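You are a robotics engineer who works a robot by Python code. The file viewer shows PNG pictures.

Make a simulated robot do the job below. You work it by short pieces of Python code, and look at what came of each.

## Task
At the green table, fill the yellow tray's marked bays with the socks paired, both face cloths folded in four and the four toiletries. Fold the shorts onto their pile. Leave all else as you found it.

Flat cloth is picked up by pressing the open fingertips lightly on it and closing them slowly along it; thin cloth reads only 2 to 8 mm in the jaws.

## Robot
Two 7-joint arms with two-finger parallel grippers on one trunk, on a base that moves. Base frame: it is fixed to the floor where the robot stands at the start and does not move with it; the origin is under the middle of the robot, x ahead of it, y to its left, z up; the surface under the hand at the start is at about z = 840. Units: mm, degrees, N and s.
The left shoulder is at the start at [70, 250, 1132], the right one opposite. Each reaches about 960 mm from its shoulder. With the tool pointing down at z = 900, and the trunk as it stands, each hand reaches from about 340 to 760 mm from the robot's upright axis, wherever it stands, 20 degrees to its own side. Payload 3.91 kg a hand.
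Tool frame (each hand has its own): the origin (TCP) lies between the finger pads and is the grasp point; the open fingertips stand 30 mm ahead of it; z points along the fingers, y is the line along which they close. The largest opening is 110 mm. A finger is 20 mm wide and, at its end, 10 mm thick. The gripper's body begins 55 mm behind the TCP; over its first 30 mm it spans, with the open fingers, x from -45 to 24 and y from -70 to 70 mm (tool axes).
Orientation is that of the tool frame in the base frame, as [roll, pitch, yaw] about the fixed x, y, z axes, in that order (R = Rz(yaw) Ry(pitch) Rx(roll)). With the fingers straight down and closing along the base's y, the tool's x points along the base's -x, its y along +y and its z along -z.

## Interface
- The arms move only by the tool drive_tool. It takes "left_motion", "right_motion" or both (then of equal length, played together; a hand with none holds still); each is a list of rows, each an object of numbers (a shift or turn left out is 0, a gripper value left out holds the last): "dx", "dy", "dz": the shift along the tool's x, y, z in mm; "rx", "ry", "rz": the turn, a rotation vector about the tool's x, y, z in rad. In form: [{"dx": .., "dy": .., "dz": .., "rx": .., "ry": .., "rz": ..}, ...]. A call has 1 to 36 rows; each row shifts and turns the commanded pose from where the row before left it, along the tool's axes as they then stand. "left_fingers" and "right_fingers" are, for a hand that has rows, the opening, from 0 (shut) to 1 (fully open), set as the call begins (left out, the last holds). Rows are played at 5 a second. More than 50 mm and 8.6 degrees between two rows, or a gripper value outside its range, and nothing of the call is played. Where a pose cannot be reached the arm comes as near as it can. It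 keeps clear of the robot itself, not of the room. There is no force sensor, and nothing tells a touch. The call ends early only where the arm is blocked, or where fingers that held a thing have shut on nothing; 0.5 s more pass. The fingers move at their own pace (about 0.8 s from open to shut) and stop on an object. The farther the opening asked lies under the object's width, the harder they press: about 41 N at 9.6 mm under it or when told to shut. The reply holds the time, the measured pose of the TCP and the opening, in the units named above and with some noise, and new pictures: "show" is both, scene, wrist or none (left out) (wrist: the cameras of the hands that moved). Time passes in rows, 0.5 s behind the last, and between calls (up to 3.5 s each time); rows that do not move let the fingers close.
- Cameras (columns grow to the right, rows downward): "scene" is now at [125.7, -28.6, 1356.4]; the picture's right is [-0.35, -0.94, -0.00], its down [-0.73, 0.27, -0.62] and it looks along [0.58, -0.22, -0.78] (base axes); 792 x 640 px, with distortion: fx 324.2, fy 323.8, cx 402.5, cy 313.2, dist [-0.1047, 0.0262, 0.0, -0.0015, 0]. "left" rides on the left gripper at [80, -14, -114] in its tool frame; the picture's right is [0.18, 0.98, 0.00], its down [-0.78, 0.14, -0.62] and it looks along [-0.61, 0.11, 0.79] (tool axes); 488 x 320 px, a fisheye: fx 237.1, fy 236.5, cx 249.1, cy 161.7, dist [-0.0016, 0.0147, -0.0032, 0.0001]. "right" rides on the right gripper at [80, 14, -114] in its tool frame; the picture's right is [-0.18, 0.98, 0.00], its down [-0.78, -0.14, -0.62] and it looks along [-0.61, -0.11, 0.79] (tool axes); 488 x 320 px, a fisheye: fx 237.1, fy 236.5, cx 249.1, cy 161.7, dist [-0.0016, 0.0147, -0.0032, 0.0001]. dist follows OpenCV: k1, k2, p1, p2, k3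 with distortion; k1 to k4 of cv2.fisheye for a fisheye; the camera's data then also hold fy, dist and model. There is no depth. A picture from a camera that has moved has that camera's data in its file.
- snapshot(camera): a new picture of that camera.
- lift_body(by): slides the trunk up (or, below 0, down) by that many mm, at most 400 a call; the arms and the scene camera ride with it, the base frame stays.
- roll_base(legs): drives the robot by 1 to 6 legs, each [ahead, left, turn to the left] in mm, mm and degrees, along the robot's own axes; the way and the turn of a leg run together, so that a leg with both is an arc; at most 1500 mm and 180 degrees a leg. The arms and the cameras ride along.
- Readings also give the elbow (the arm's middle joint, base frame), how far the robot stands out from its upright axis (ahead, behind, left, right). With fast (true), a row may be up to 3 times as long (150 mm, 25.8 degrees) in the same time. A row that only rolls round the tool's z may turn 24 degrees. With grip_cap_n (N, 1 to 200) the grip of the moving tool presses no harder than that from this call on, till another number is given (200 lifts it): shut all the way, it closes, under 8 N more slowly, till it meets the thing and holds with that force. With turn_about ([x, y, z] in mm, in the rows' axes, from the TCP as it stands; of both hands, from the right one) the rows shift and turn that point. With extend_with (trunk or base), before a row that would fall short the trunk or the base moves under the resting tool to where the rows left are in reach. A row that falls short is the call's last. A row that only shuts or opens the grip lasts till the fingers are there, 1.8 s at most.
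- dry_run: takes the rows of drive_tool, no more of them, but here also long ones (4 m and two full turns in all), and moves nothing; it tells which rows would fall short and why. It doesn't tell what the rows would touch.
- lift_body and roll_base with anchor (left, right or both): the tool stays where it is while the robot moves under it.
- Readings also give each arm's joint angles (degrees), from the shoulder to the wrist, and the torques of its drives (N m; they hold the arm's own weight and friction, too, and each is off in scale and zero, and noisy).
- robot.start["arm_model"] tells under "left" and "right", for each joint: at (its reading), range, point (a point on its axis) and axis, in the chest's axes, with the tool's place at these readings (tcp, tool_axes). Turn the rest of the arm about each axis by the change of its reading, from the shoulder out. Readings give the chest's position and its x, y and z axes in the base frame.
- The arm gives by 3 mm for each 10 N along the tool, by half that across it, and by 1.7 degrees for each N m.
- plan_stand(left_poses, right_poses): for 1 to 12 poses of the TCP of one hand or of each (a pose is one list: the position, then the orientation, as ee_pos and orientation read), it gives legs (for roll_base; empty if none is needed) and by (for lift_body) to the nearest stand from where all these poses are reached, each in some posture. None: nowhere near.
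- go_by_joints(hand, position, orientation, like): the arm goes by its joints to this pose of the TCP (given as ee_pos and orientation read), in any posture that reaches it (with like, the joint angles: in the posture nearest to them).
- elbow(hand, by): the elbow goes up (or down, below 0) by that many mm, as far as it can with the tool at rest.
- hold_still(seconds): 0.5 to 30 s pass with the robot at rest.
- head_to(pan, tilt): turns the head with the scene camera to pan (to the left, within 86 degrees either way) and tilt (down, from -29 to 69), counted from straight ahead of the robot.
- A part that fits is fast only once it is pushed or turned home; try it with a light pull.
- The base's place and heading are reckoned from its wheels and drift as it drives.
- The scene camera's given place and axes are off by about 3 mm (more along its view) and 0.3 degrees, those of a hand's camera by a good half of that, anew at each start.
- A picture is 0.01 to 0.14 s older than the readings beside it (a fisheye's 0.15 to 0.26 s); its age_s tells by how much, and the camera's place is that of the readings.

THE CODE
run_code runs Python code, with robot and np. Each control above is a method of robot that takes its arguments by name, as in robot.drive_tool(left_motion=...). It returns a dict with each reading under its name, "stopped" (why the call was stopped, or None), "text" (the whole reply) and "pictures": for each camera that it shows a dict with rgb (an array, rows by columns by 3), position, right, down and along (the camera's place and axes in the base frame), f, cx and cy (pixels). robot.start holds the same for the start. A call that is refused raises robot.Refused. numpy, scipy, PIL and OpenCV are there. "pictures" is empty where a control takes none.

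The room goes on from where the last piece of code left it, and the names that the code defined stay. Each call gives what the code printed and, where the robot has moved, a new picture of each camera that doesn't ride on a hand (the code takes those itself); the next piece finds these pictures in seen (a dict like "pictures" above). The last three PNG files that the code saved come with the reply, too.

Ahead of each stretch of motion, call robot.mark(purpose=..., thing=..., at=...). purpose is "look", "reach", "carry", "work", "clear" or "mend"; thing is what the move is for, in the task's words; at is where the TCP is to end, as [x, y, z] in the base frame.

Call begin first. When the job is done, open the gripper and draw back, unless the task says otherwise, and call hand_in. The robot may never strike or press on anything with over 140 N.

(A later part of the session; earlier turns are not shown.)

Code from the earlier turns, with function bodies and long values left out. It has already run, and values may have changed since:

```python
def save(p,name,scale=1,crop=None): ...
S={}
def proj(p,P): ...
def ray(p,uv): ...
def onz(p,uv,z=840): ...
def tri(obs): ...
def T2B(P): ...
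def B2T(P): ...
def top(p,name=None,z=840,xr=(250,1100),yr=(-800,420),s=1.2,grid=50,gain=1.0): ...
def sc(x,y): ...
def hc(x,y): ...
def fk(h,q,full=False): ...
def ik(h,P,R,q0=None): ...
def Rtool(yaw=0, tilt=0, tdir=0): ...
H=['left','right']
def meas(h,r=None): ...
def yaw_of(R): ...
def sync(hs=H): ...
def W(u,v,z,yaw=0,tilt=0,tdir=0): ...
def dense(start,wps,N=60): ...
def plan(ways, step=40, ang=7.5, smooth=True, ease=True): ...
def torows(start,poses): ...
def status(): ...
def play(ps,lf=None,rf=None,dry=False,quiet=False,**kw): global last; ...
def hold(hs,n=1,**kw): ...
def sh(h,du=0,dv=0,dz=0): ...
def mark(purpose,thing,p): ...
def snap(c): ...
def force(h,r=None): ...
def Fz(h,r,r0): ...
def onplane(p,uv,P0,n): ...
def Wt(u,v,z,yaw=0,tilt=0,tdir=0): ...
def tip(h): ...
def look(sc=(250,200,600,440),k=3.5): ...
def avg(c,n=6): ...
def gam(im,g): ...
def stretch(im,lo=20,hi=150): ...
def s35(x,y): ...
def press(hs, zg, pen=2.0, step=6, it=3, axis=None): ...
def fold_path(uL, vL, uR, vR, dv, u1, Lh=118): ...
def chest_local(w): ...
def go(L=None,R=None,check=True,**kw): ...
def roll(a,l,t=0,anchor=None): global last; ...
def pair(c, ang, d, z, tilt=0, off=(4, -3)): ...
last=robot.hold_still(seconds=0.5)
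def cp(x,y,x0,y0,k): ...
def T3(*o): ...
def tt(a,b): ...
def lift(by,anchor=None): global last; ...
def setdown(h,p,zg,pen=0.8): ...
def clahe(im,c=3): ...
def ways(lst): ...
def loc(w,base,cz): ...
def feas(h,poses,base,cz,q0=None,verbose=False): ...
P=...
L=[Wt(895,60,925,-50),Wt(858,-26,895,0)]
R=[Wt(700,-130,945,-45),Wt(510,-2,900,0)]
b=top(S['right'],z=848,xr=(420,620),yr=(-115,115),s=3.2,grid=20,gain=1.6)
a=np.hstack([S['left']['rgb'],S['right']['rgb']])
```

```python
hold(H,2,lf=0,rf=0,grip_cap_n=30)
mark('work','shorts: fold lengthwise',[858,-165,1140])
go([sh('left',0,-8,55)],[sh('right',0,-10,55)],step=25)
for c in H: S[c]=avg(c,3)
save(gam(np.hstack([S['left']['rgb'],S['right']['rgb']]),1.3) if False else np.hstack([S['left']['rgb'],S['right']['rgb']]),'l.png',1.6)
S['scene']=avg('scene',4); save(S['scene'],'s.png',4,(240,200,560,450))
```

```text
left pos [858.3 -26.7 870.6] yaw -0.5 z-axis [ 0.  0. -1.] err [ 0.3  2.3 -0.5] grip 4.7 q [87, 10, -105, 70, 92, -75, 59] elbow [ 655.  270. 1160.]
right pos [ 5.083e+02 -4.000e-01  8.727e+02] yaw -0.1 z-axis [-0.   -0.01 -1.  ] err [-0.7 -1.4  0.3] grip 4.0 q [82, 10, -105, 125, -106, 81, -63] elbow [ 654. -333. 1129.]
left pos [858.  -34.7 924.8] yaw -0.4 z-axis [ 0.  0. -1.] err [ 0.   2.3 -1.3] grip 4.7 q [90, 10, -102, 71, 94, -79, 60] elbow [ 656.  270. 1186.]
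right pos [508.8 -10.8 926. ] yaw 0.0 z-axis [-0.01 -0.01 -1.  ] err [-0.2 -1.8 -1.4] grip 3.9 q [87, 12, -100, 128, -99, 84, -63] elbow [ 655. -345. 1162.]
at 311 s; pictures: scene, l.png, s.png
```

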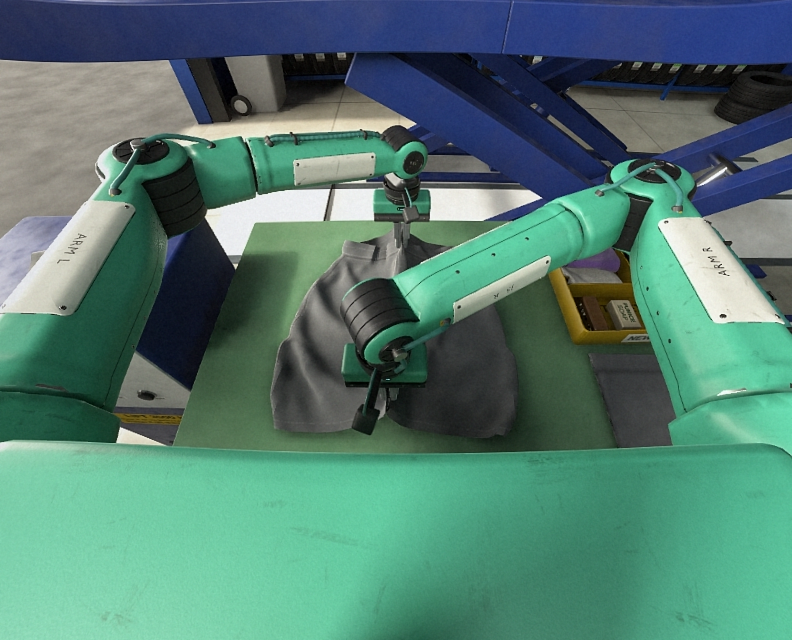

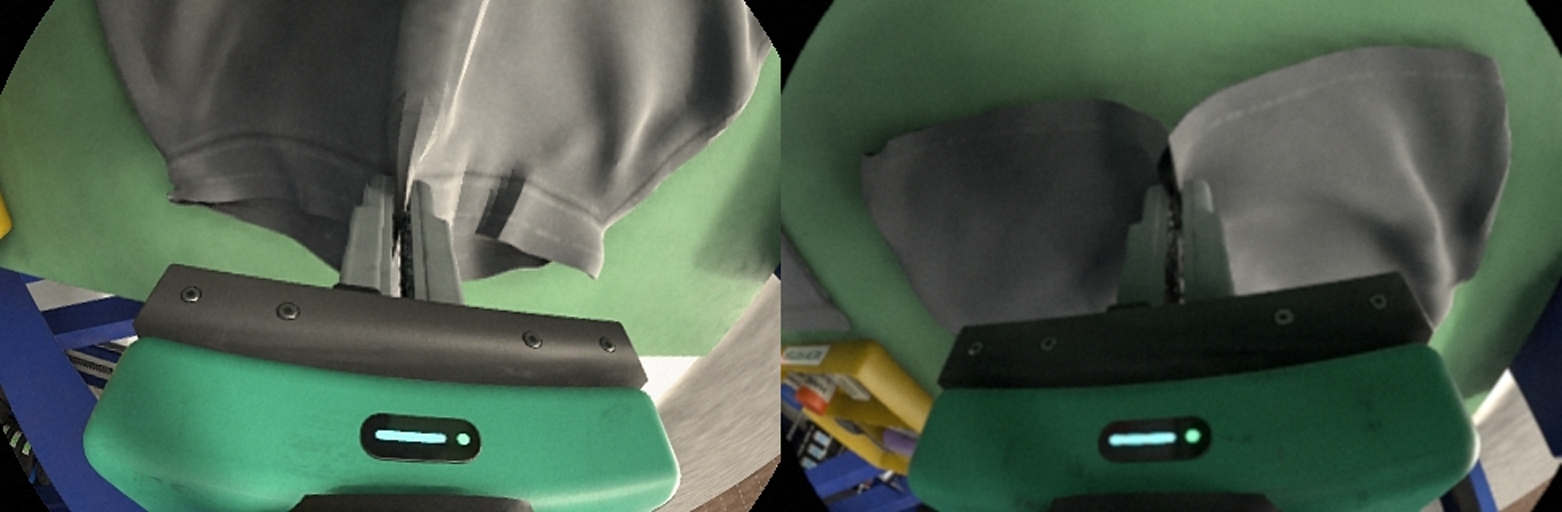

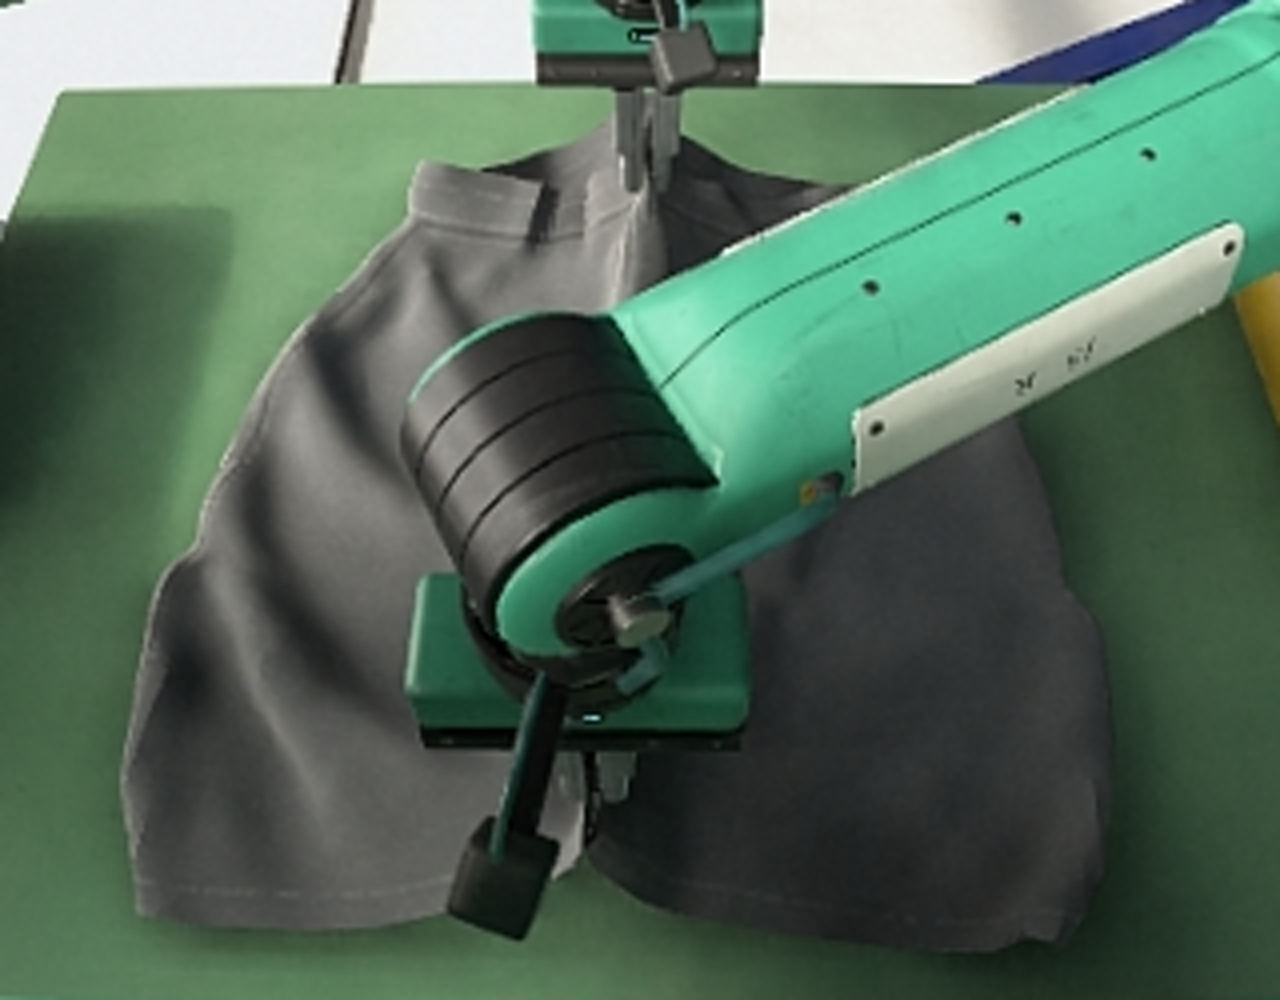

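```python
L=[Wt(860,-70,1010,0,3,-90),Wt(863,-160,1140,0,5,-90)]
R=[Wt(510,-55,1010,0,3,-90),Wt(510,-160,1140,0,5,-90)]
r0=last
go(L,R,step=32)
print([Fz(h,last,r0).round(1) for h in H])
for c in H: S[c]=avg(c,3)
save(np.hstack([S['left']['rgb'],S['right']['rgb']]),'l.png',1.6)
S['scene']=avg('scene',4); save(S['scene'],'s.png',3.5,(300,160,640,450))
```

```text
left pos [ 860.9 -157.1 1167.6] yaw -0.3 z-axis [ 0.   -0.08 -1.  ] err [-2.1  0.3 -2.3] grip 4.7 q [106, -6, -90, 49, 106, -95, 57] elbow [ 639.  153. 1299.]
right pos [ 509.6 -157.2 1168.9] yaw 0.2 z-axis [ 0.   -0.09 -1.  ] err [-0.4  0.2 -1. ] grip 3.9 q [109, 35, -73, 135, -58, 103, -75] elbow [ 579. -497. 1301.]
[array([-2.5, -3.2,  0.3]), array([-12.3,  -8.8,   5.9])]
at 315 s; pictures: scene, l.png, s.png
```

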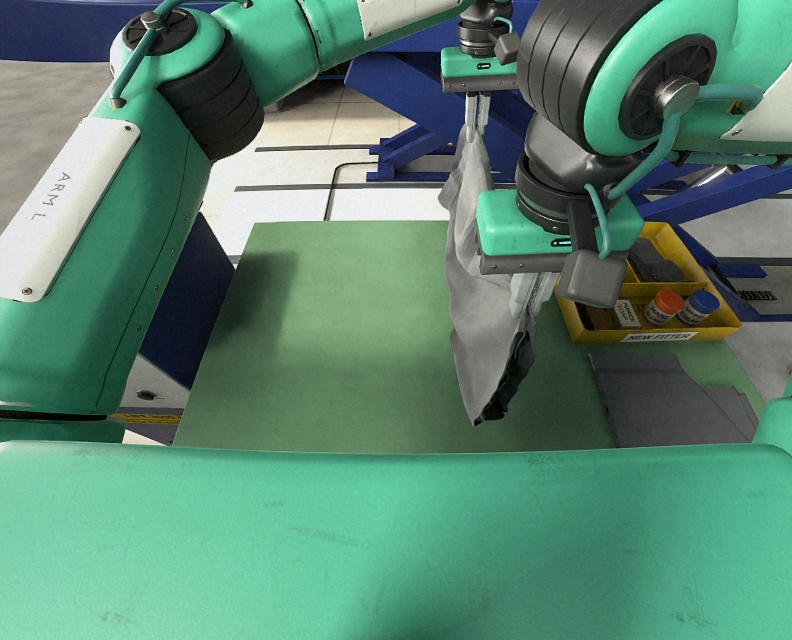

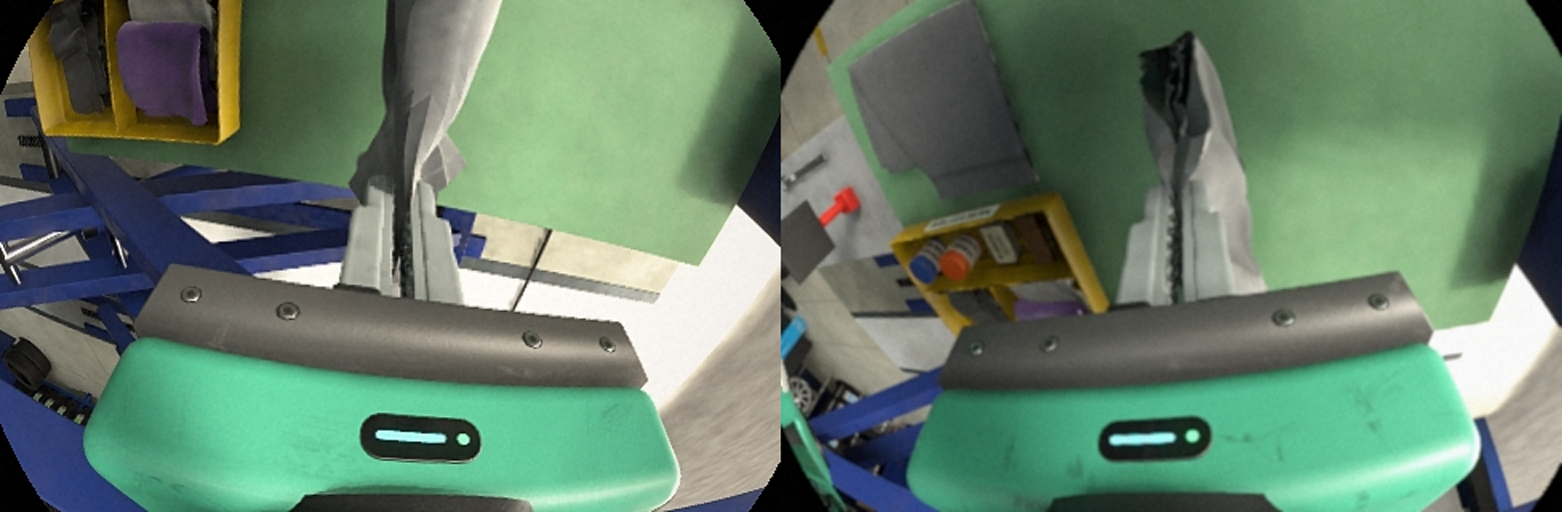

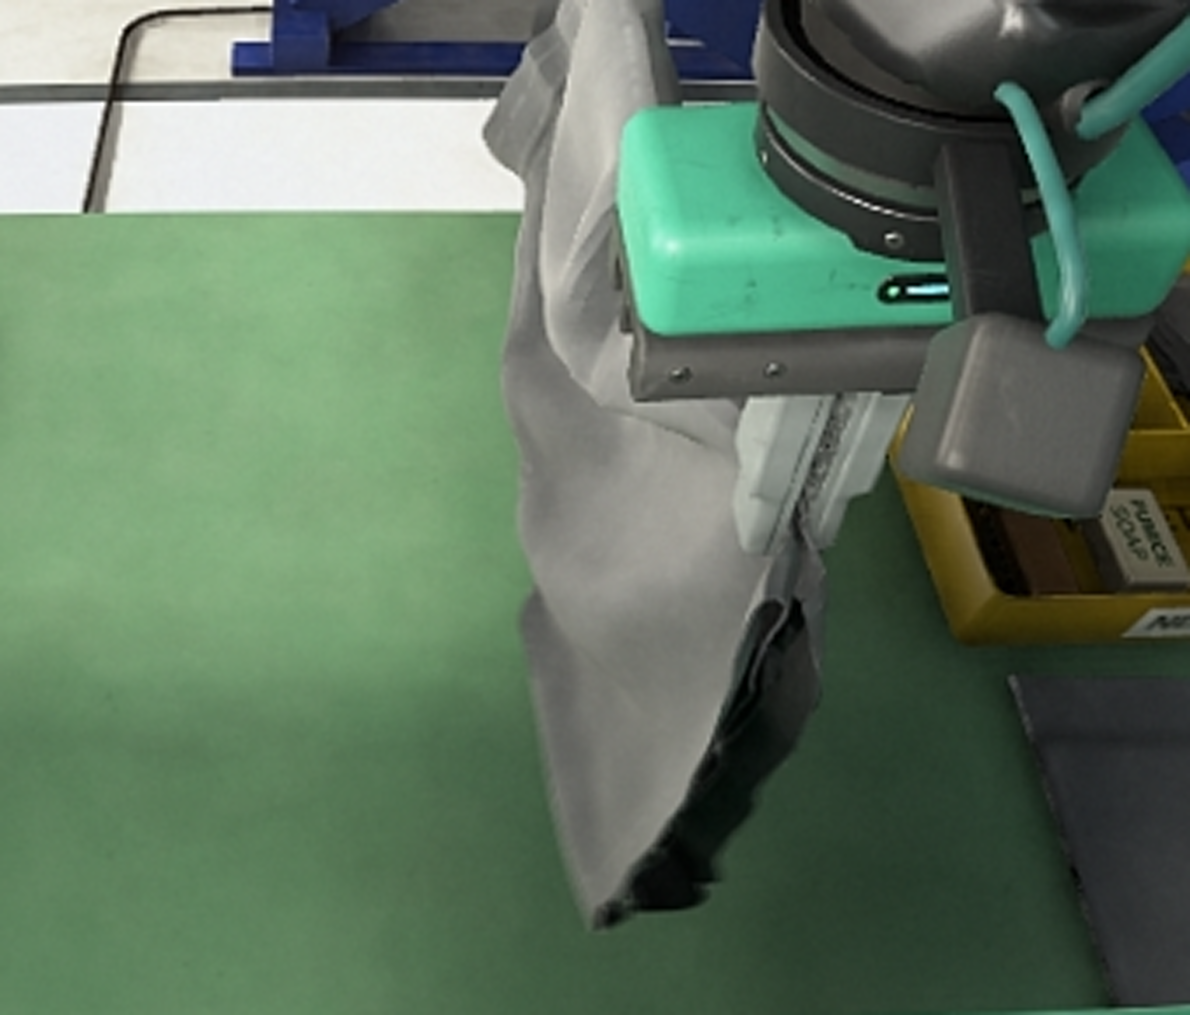

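```python
X,e=tri([(S['scene'],np.array([471.4,424.3])),(S['right'],np.array([255.6,20.]))]); print(B2T(X).round(),e)
def wy(lst): return [Wt(862,v,z,0,t,-90) for v,z,t in lst],[Wt(511,v,z,0,min(t,20),-90) for v,z,t in lst]
L,R=wy([(-150,1108,7),(-95,1060,10),(-10,985,15),(62,910,21),(108,852,25)])
mark('work','shorts: fold lengthwise',[686,120,880])
go(L,R,step=28)
for c in H: S[c]=avg(c,3)
save(np.hstack([S['left']['rgb'],S['right']['rgb']]),'l.png',1.6)
S['scene']=avg('scene',4); save(S['scene'],'s.png',3.8,(230,190,550,450))
```

```text
[ 463. -156.  867.] [array([5.5, 3.2]), array([5.6, 2.3])]
left pos [861.4 124.9 879.3] yaw -0.2 z-axis [ 0.   -0.42 -0.91] err [-0.6  4.2  0.1] grip 4.7 q [79, 37, -92, 81, 102, -64, 38] elbow [ 583.  444. 1120.]
right pos [509.3 117.6 878. ] yaw -0.0 z-axis [ 0.   -0.35 -0.94] err [-1.7 -0.6 -2.2] grip 3.9 q [87, -17, -107, 97, -87, 93, -66] elbow [ 637. -149. 1160.]
at 318 s; pictures: scene, l.png, s.png
```

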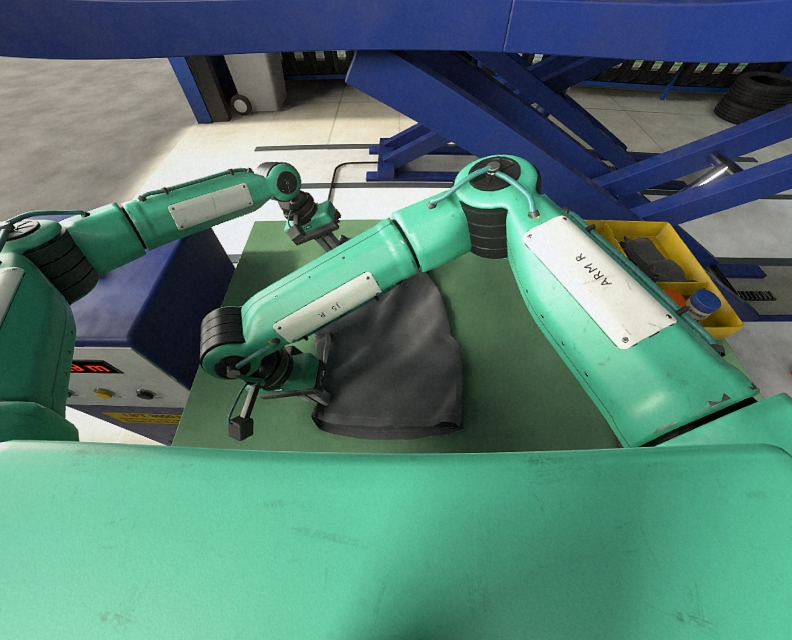

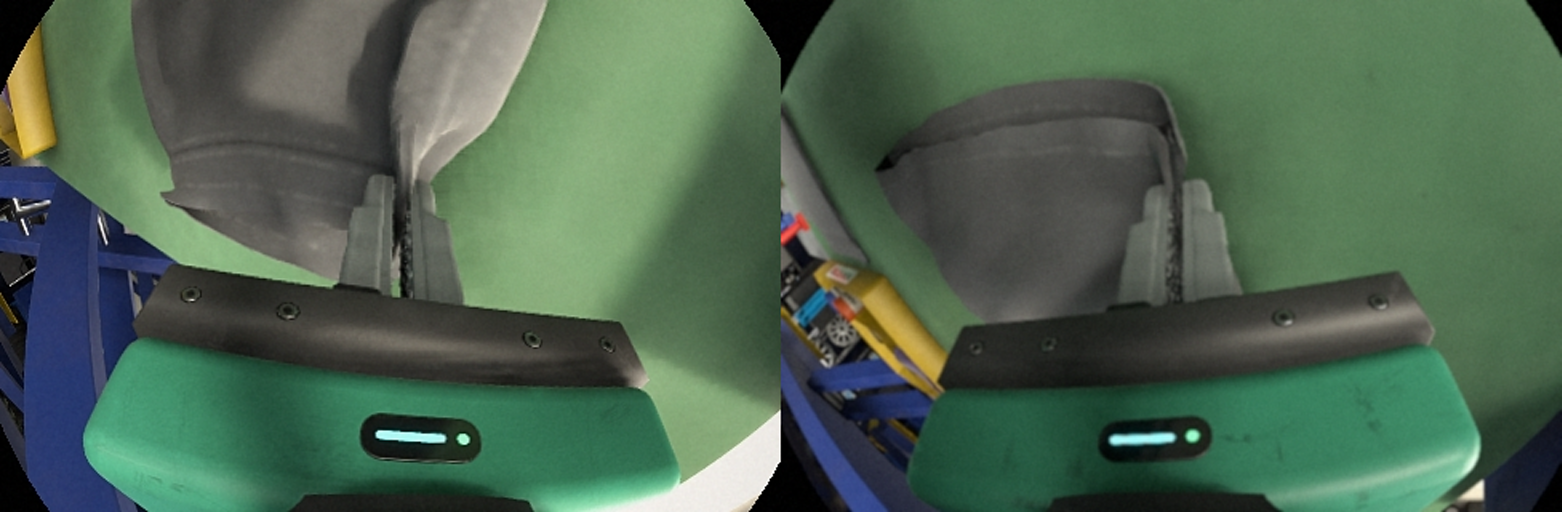

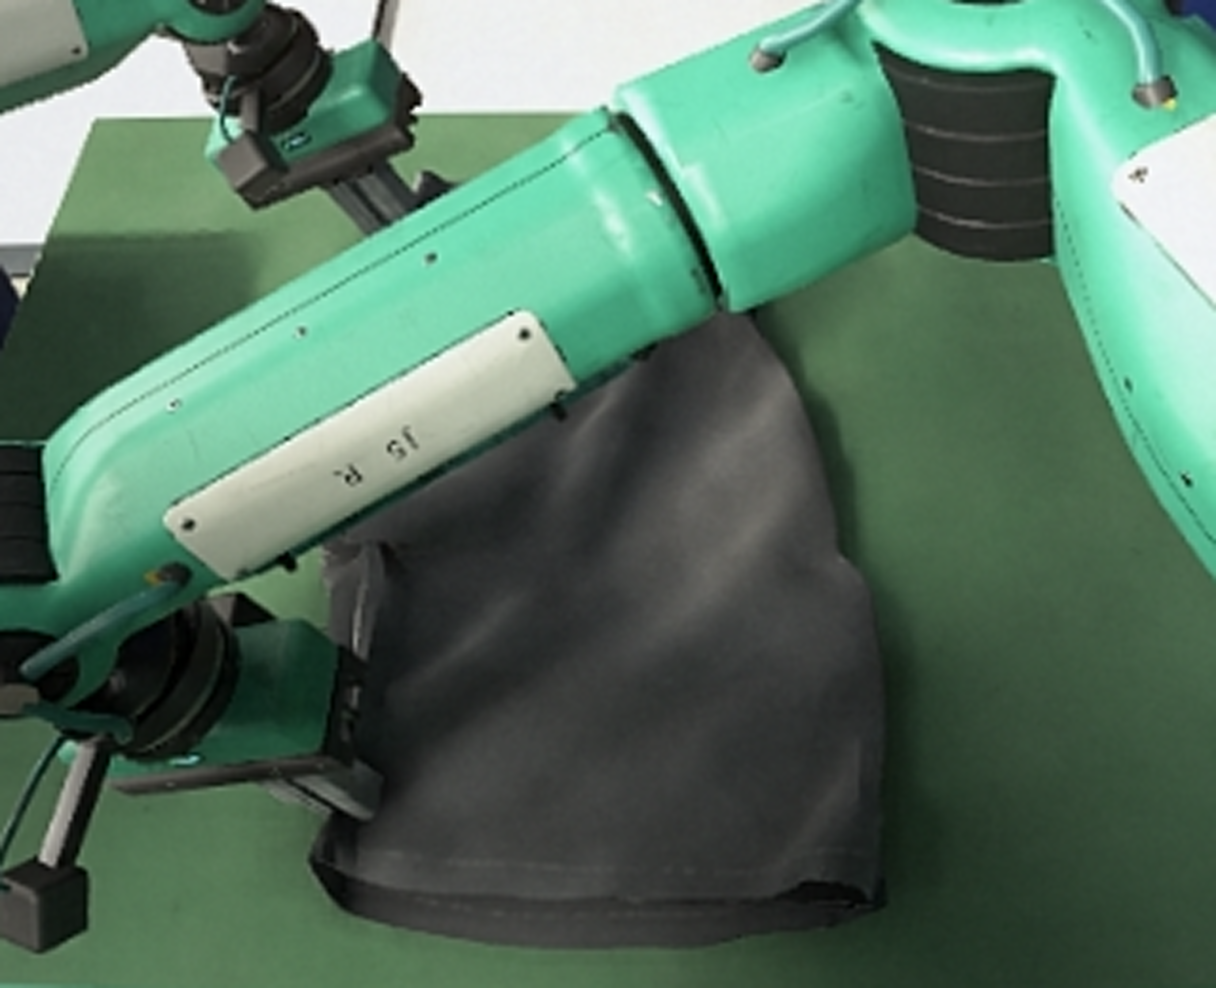

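```python
mark('clear','shorts',[686,135,930])
L=[Wt(862,128,853,0,25,-90),Wt(858,146,872,0,20,-90),Wt(830,155,925,-15,10,-90),Wt(750,150,945,-55),Wt(672,125,935,-90)]
R=[Wt(511,126,853,0,14,-90),Wt(511,142,872,0,8,-90),Wt(520,120,925,-12,0,-90),Wt(590,-20,950,-55),Wt(668,-105,935,-90)]
ok=go(L,R,dry=True)
if ok:
    hold(H,2,lf=20,rf=20,quiet=True)
    go(L[:2],R[:2],step=18,quiet=True)
    mark('reach','shorts: middle line, for the crosswise fold',[672,10,872])
    go(L[2:],R[2:],lf=56,rf=56,step=42,ang=8.4)
    S['scene']=avg('scene',6)
    top(S['scene'],'t.png',z=848,xr=(420,980),yr=(-260,260),s=1.9,gain=1.5)
    for c in H: S[c]=avg(c,3)
    save(np.hstack([S['left']['rgb'],S['right']['rgb']]),'l.png',1.6)
```

```text
16 rows: every row is in reach
left pos [672.6 127.4 963.7] yaw -90.1 z-axis [-0.    0.01 -1.  ] err [ 0.6  2.4 -1.3] grip 55.7 q [94, 43, -99, 120, 89, -83, -14] elbow [ 563.  478. 1202.]
right pos [ 668.1 -105.5  964. ] yaw -90.1 z-axis [-0. -0. -1.] err [ 0.1 -0.5 -1. ] grip 55.9 q [93, 31, -98, 116, -91, 83, -4] elbow [ 614. -469. 1202.]
at 325 s; pictures: scene, t.png, l.png
```

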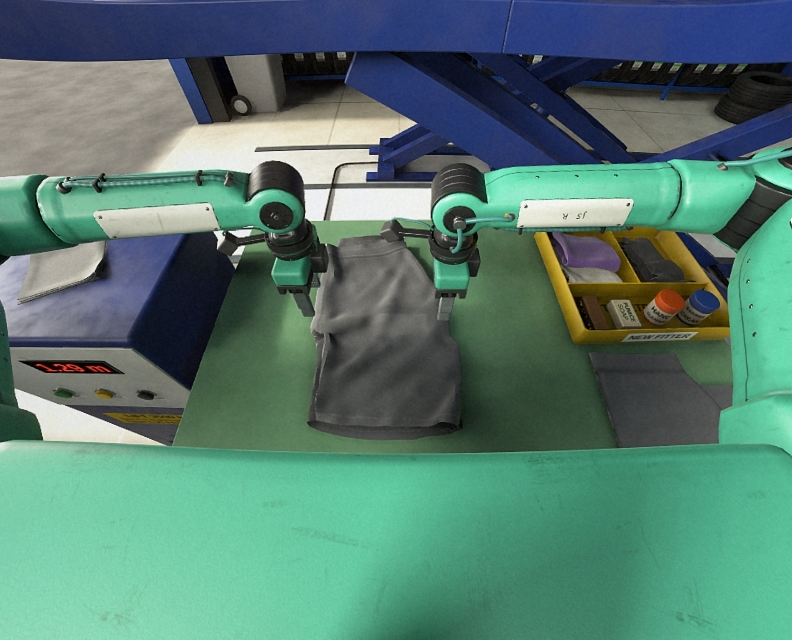

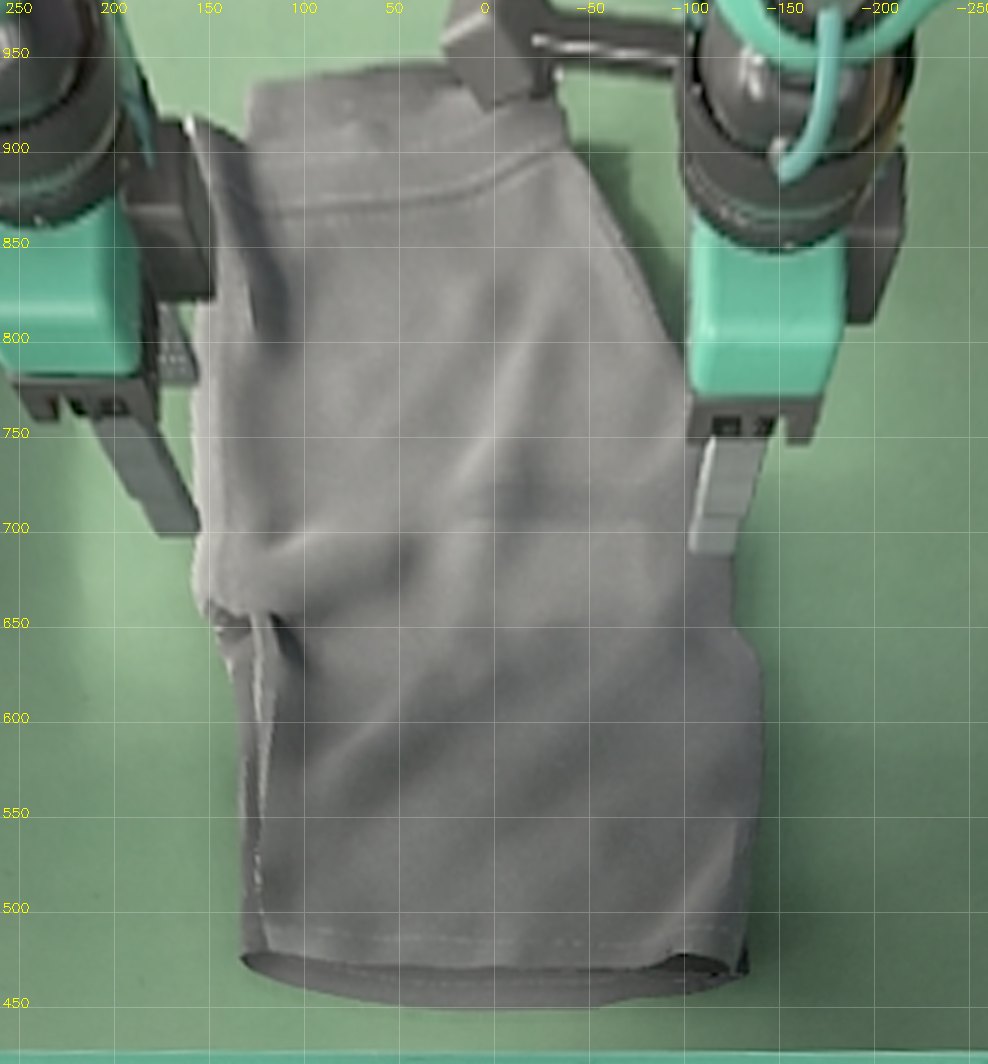

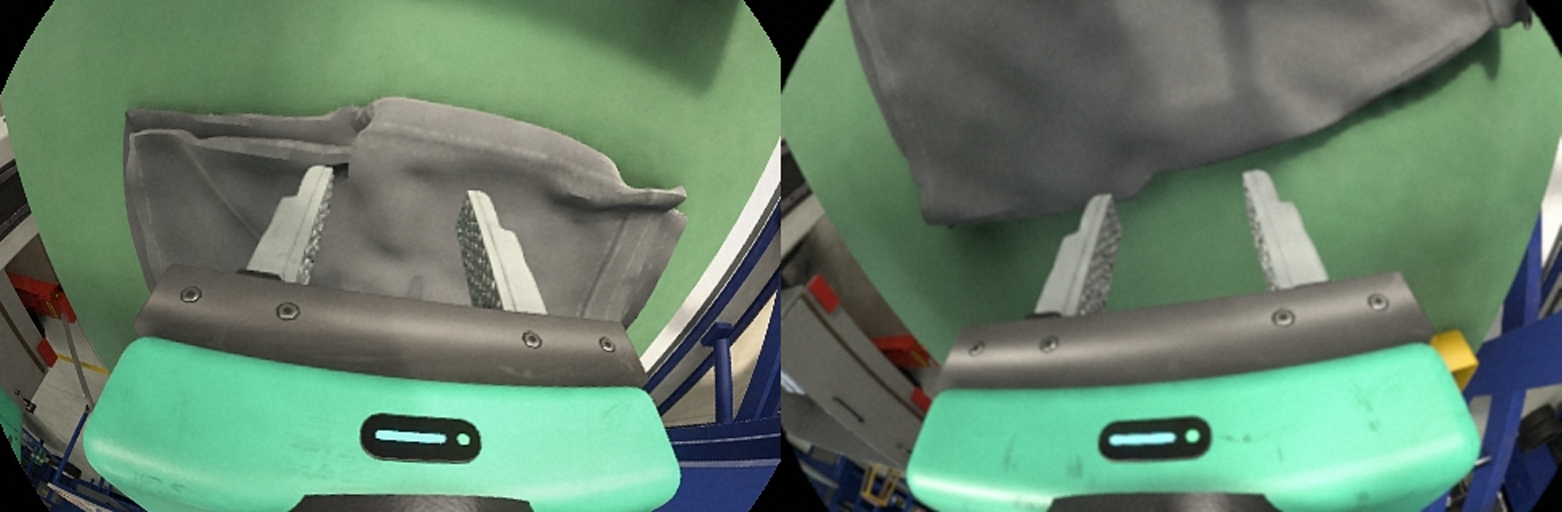

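```python
for c in H: S[c]=avg(c,8)
a=top(S['left'],z=850,xr=(580,800),yr=(20,220),s=3.2,grid=20,gain=1.4)
b=top(S['right'],z=850,xr=(580,800),yr=(-200,0),s=3.2,grid=20,gain=1.6)
save(np.hstack([a,b]),'t.png')
g2=lambda im:(255*(im/255.)**(1/1.5)).astype(np.uint8)
save(np.hstack([g2(S['left']['rgb'][110:320,0:150]),g2(S['right']['rgb'][110:320,0:150])]),'l.png',5)
J1={c:S[c] for c in H}
```

```text
at 325 s; pictures: t.png, l.png
```

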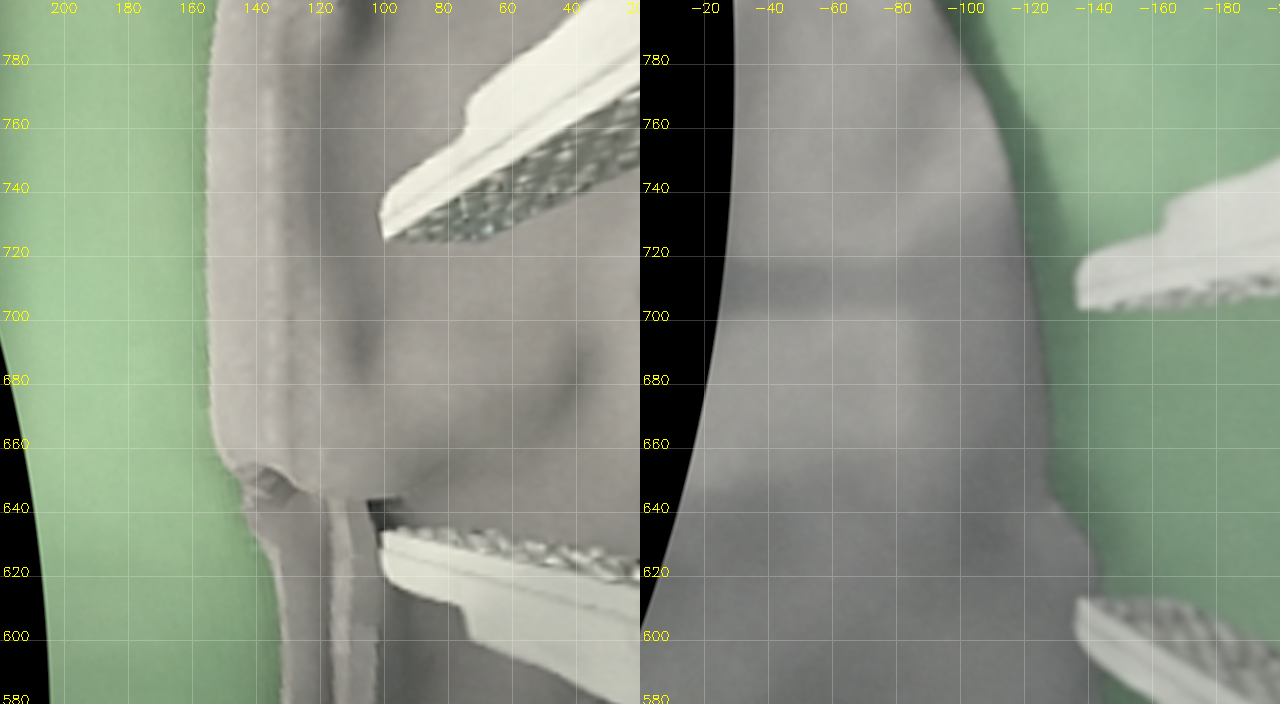

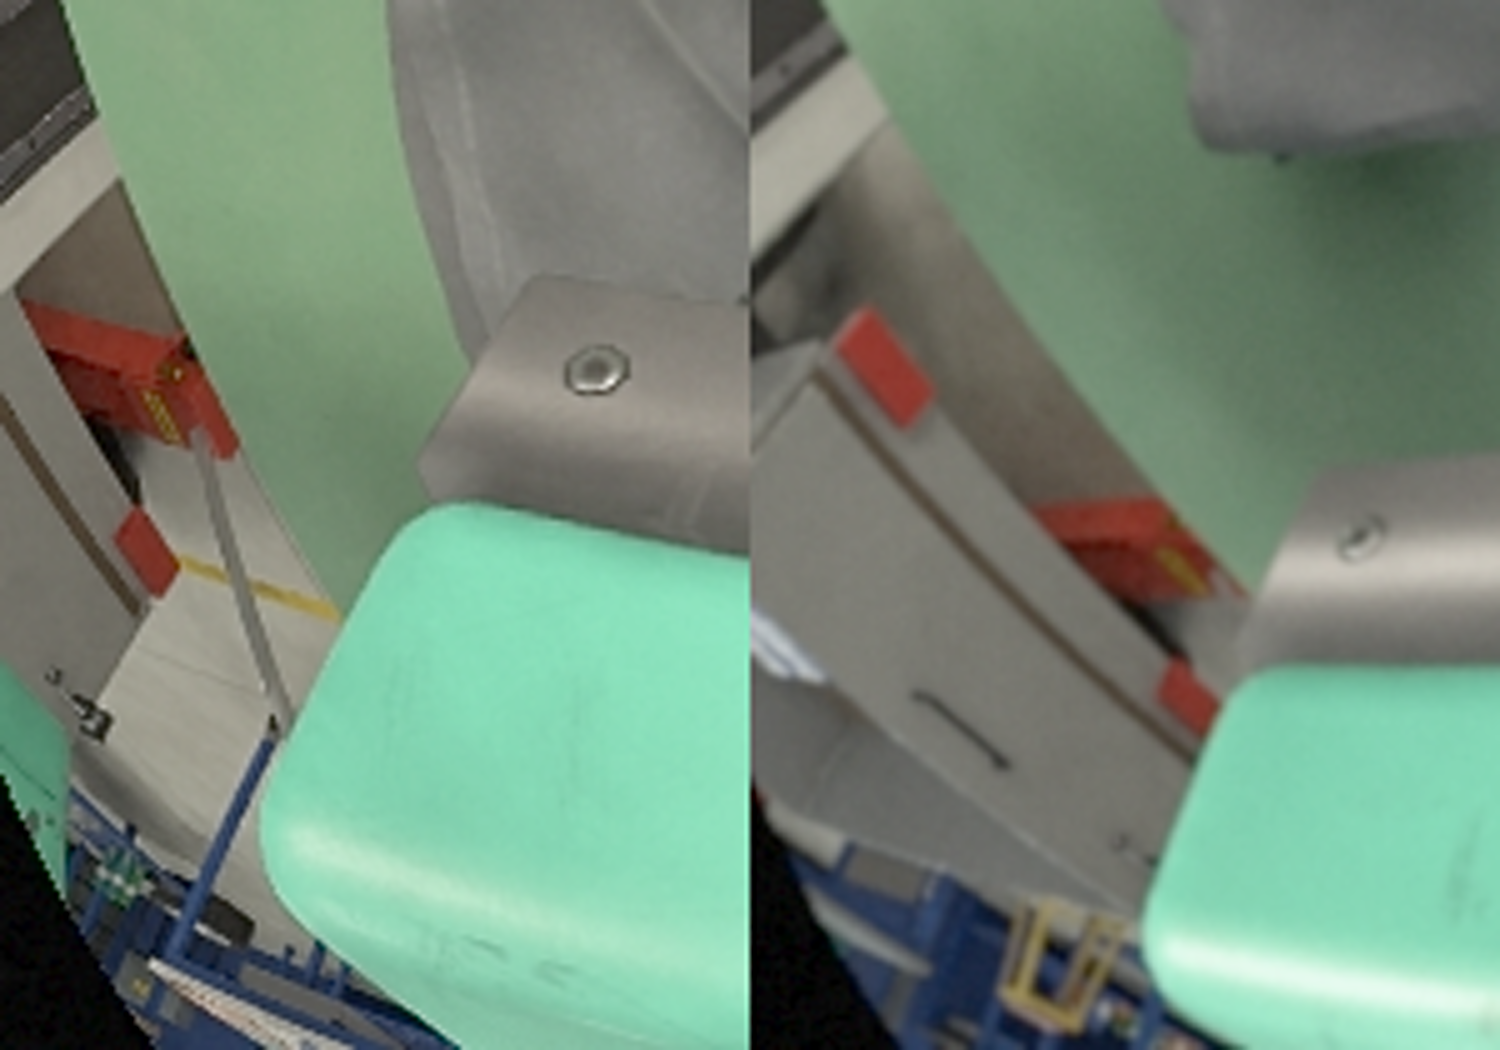

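```python
for nm,uv,c in [('bump1',(27,184),'right'),('bump2',(88,249),'right'),('bump2L',(30,220),'left'),('jack',(33,193),'left'),('jackR',(87,224),'right')]:
    print(nm,B2T(onz(S[c],np.array([uv],float),50)).round())
go([W(690,118,905,-90),W(690,116,888,-90)],[W(687,-90,905,-90),W(688,-86,889,-90)],lf=62,rf=62,step=30,quiet=True)
press(H,{'left':872.5,'right':874.5},pen=2.4)
for c in H: S[c]=avg(c,2)
a=np.hstack([S['left']['rgb'],S['right']['rgb']])
hold(H,1,lf=0,rf=0,grip_cap_n=7.5)
hold(H,2,lf=0,rf=0,grip_cap_n=30)
for c in H: S[c]=avg(c,2)
save(np.vstack([a,np.hstack([S['left']['rgb'],S['right']['rgb']])]),'l.png',1.6)
```

```text
bump1 [[-1458.  -720.    50.]]
bump2 [[-1417. -1708.    50.]]
bump2L [[-1425. -1791.    50.]]
jack [[-1047. -1262.    50.]]
jackR [[-1040. -1270.    50.]]
left z 872.4 defl 2.3 F 6.4
right z 873.4 defl 1.3 F 6.9
left pos [690.  119.4 872.9] yaw -90.3 z-axis [ 0.  0. -1.] err [-0.   3.4  1.2] grip 14.1 q [85, 40, -104, 114, 80, -76, -15] elbow [ 576.  460. 1157.]
right pos [686.8 -86.9 873.8] yaw -89.7 z-axis [ 0. -0. -1.] err [-1.2 -0.9  0.6] grip 13.6 q [85, 27, -103, 109, -100, 78, -6] elbow [ 626. -442. 1150.]
left pos [690.2 118.8 874.9] yaw -90.4 z-axis [-0.  0. -1.] err [0.2 2.8 3.2] grip 8.1 q [86, 40, -104, 114, 80, -77, -15] elbow [ 576.  459. 1157.]
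right pos [686.7 -87.3 874.1] yaw -89.7 z-axis [ 0. -0. -1.] err [-1.3 -1.3  0.9] grip 11.9 q [85, 27, -103, 109, -100, 77, -6] elbow [ 626. -444. 1150.]
at 333 s; pictures: scene, l.png
```

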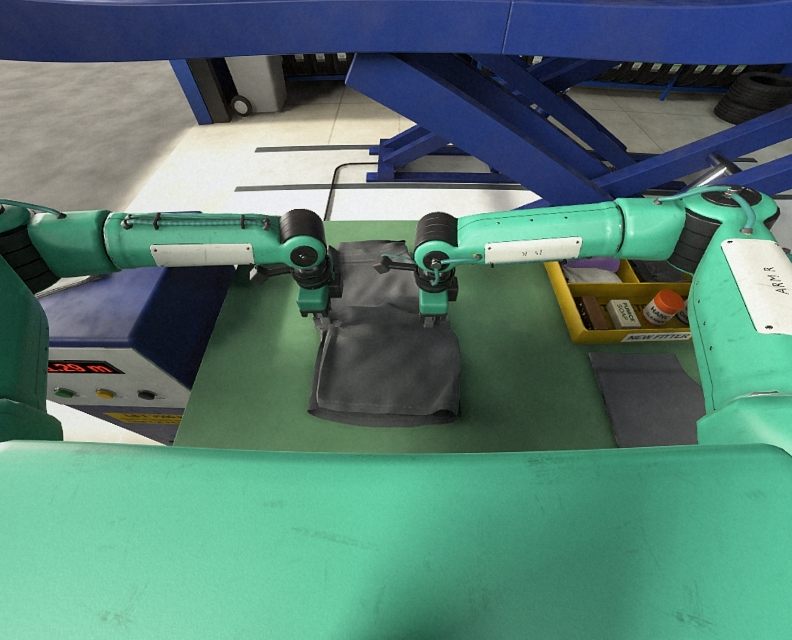

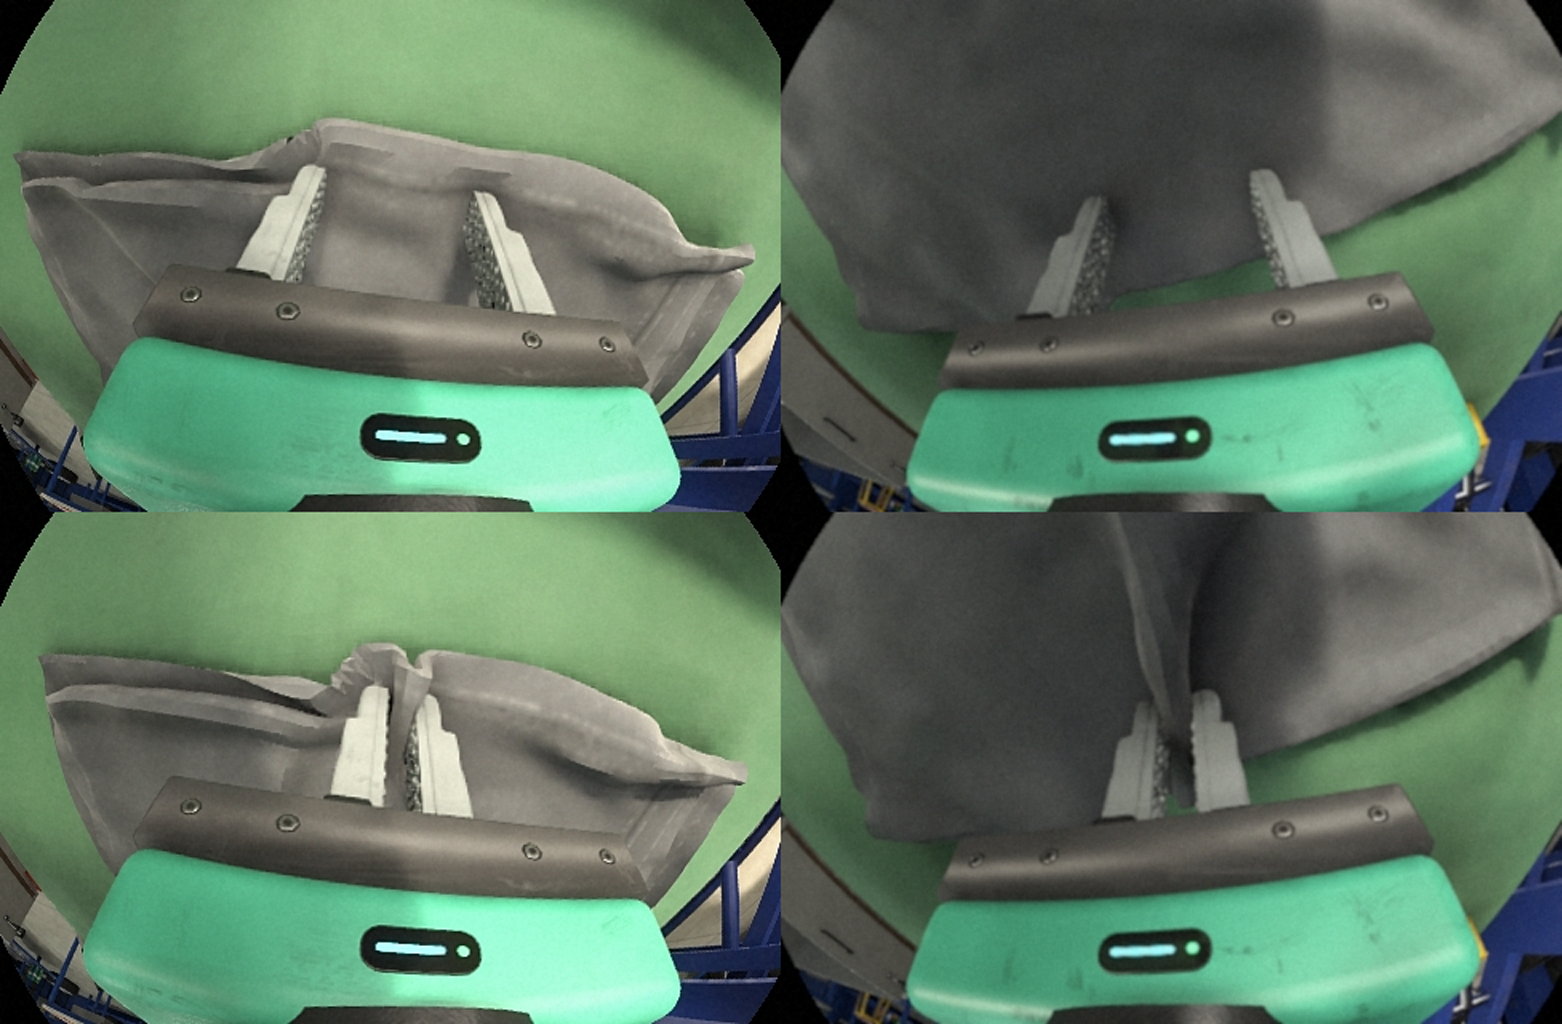

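```python
mark('work','shorts: fold crosswise',[600,15,1150])
go([sh('left',-5,0,70)],[sh('right',-5,0,70)],step=25)
for c in H: S[c]=avg(c,3)
save(g2(np.hstack([S['left']['rgb'],S['right']['rgb']])),'l.png',1.6)
S['scene']=avg('scene',4); save(g2(S['scene']['rgb']),'s.png',4.5,(260,220,520,450))
```

```text
left pos [684.5 119.2 940.4] yaw -90.3 z-axis [ 0.    0.01 -1.  ] err [-0.5  3.2 -1.3] grip 5.6 q [91, 41, -100, 117, 86, -82, -14] elbow [ 573.  466. 1192.]
right pos [682.  -86.5 942.2] yaw -89.7 z-axis [ 0. -0. -1.] err [-1.  -0.5 -1. ] grip 11.7 q [90, 28, -98, 112, -94, 82, -5] elbow [ 625. -449. 1186.]
at 334 s; pictures: scene, l.png, s.png
```

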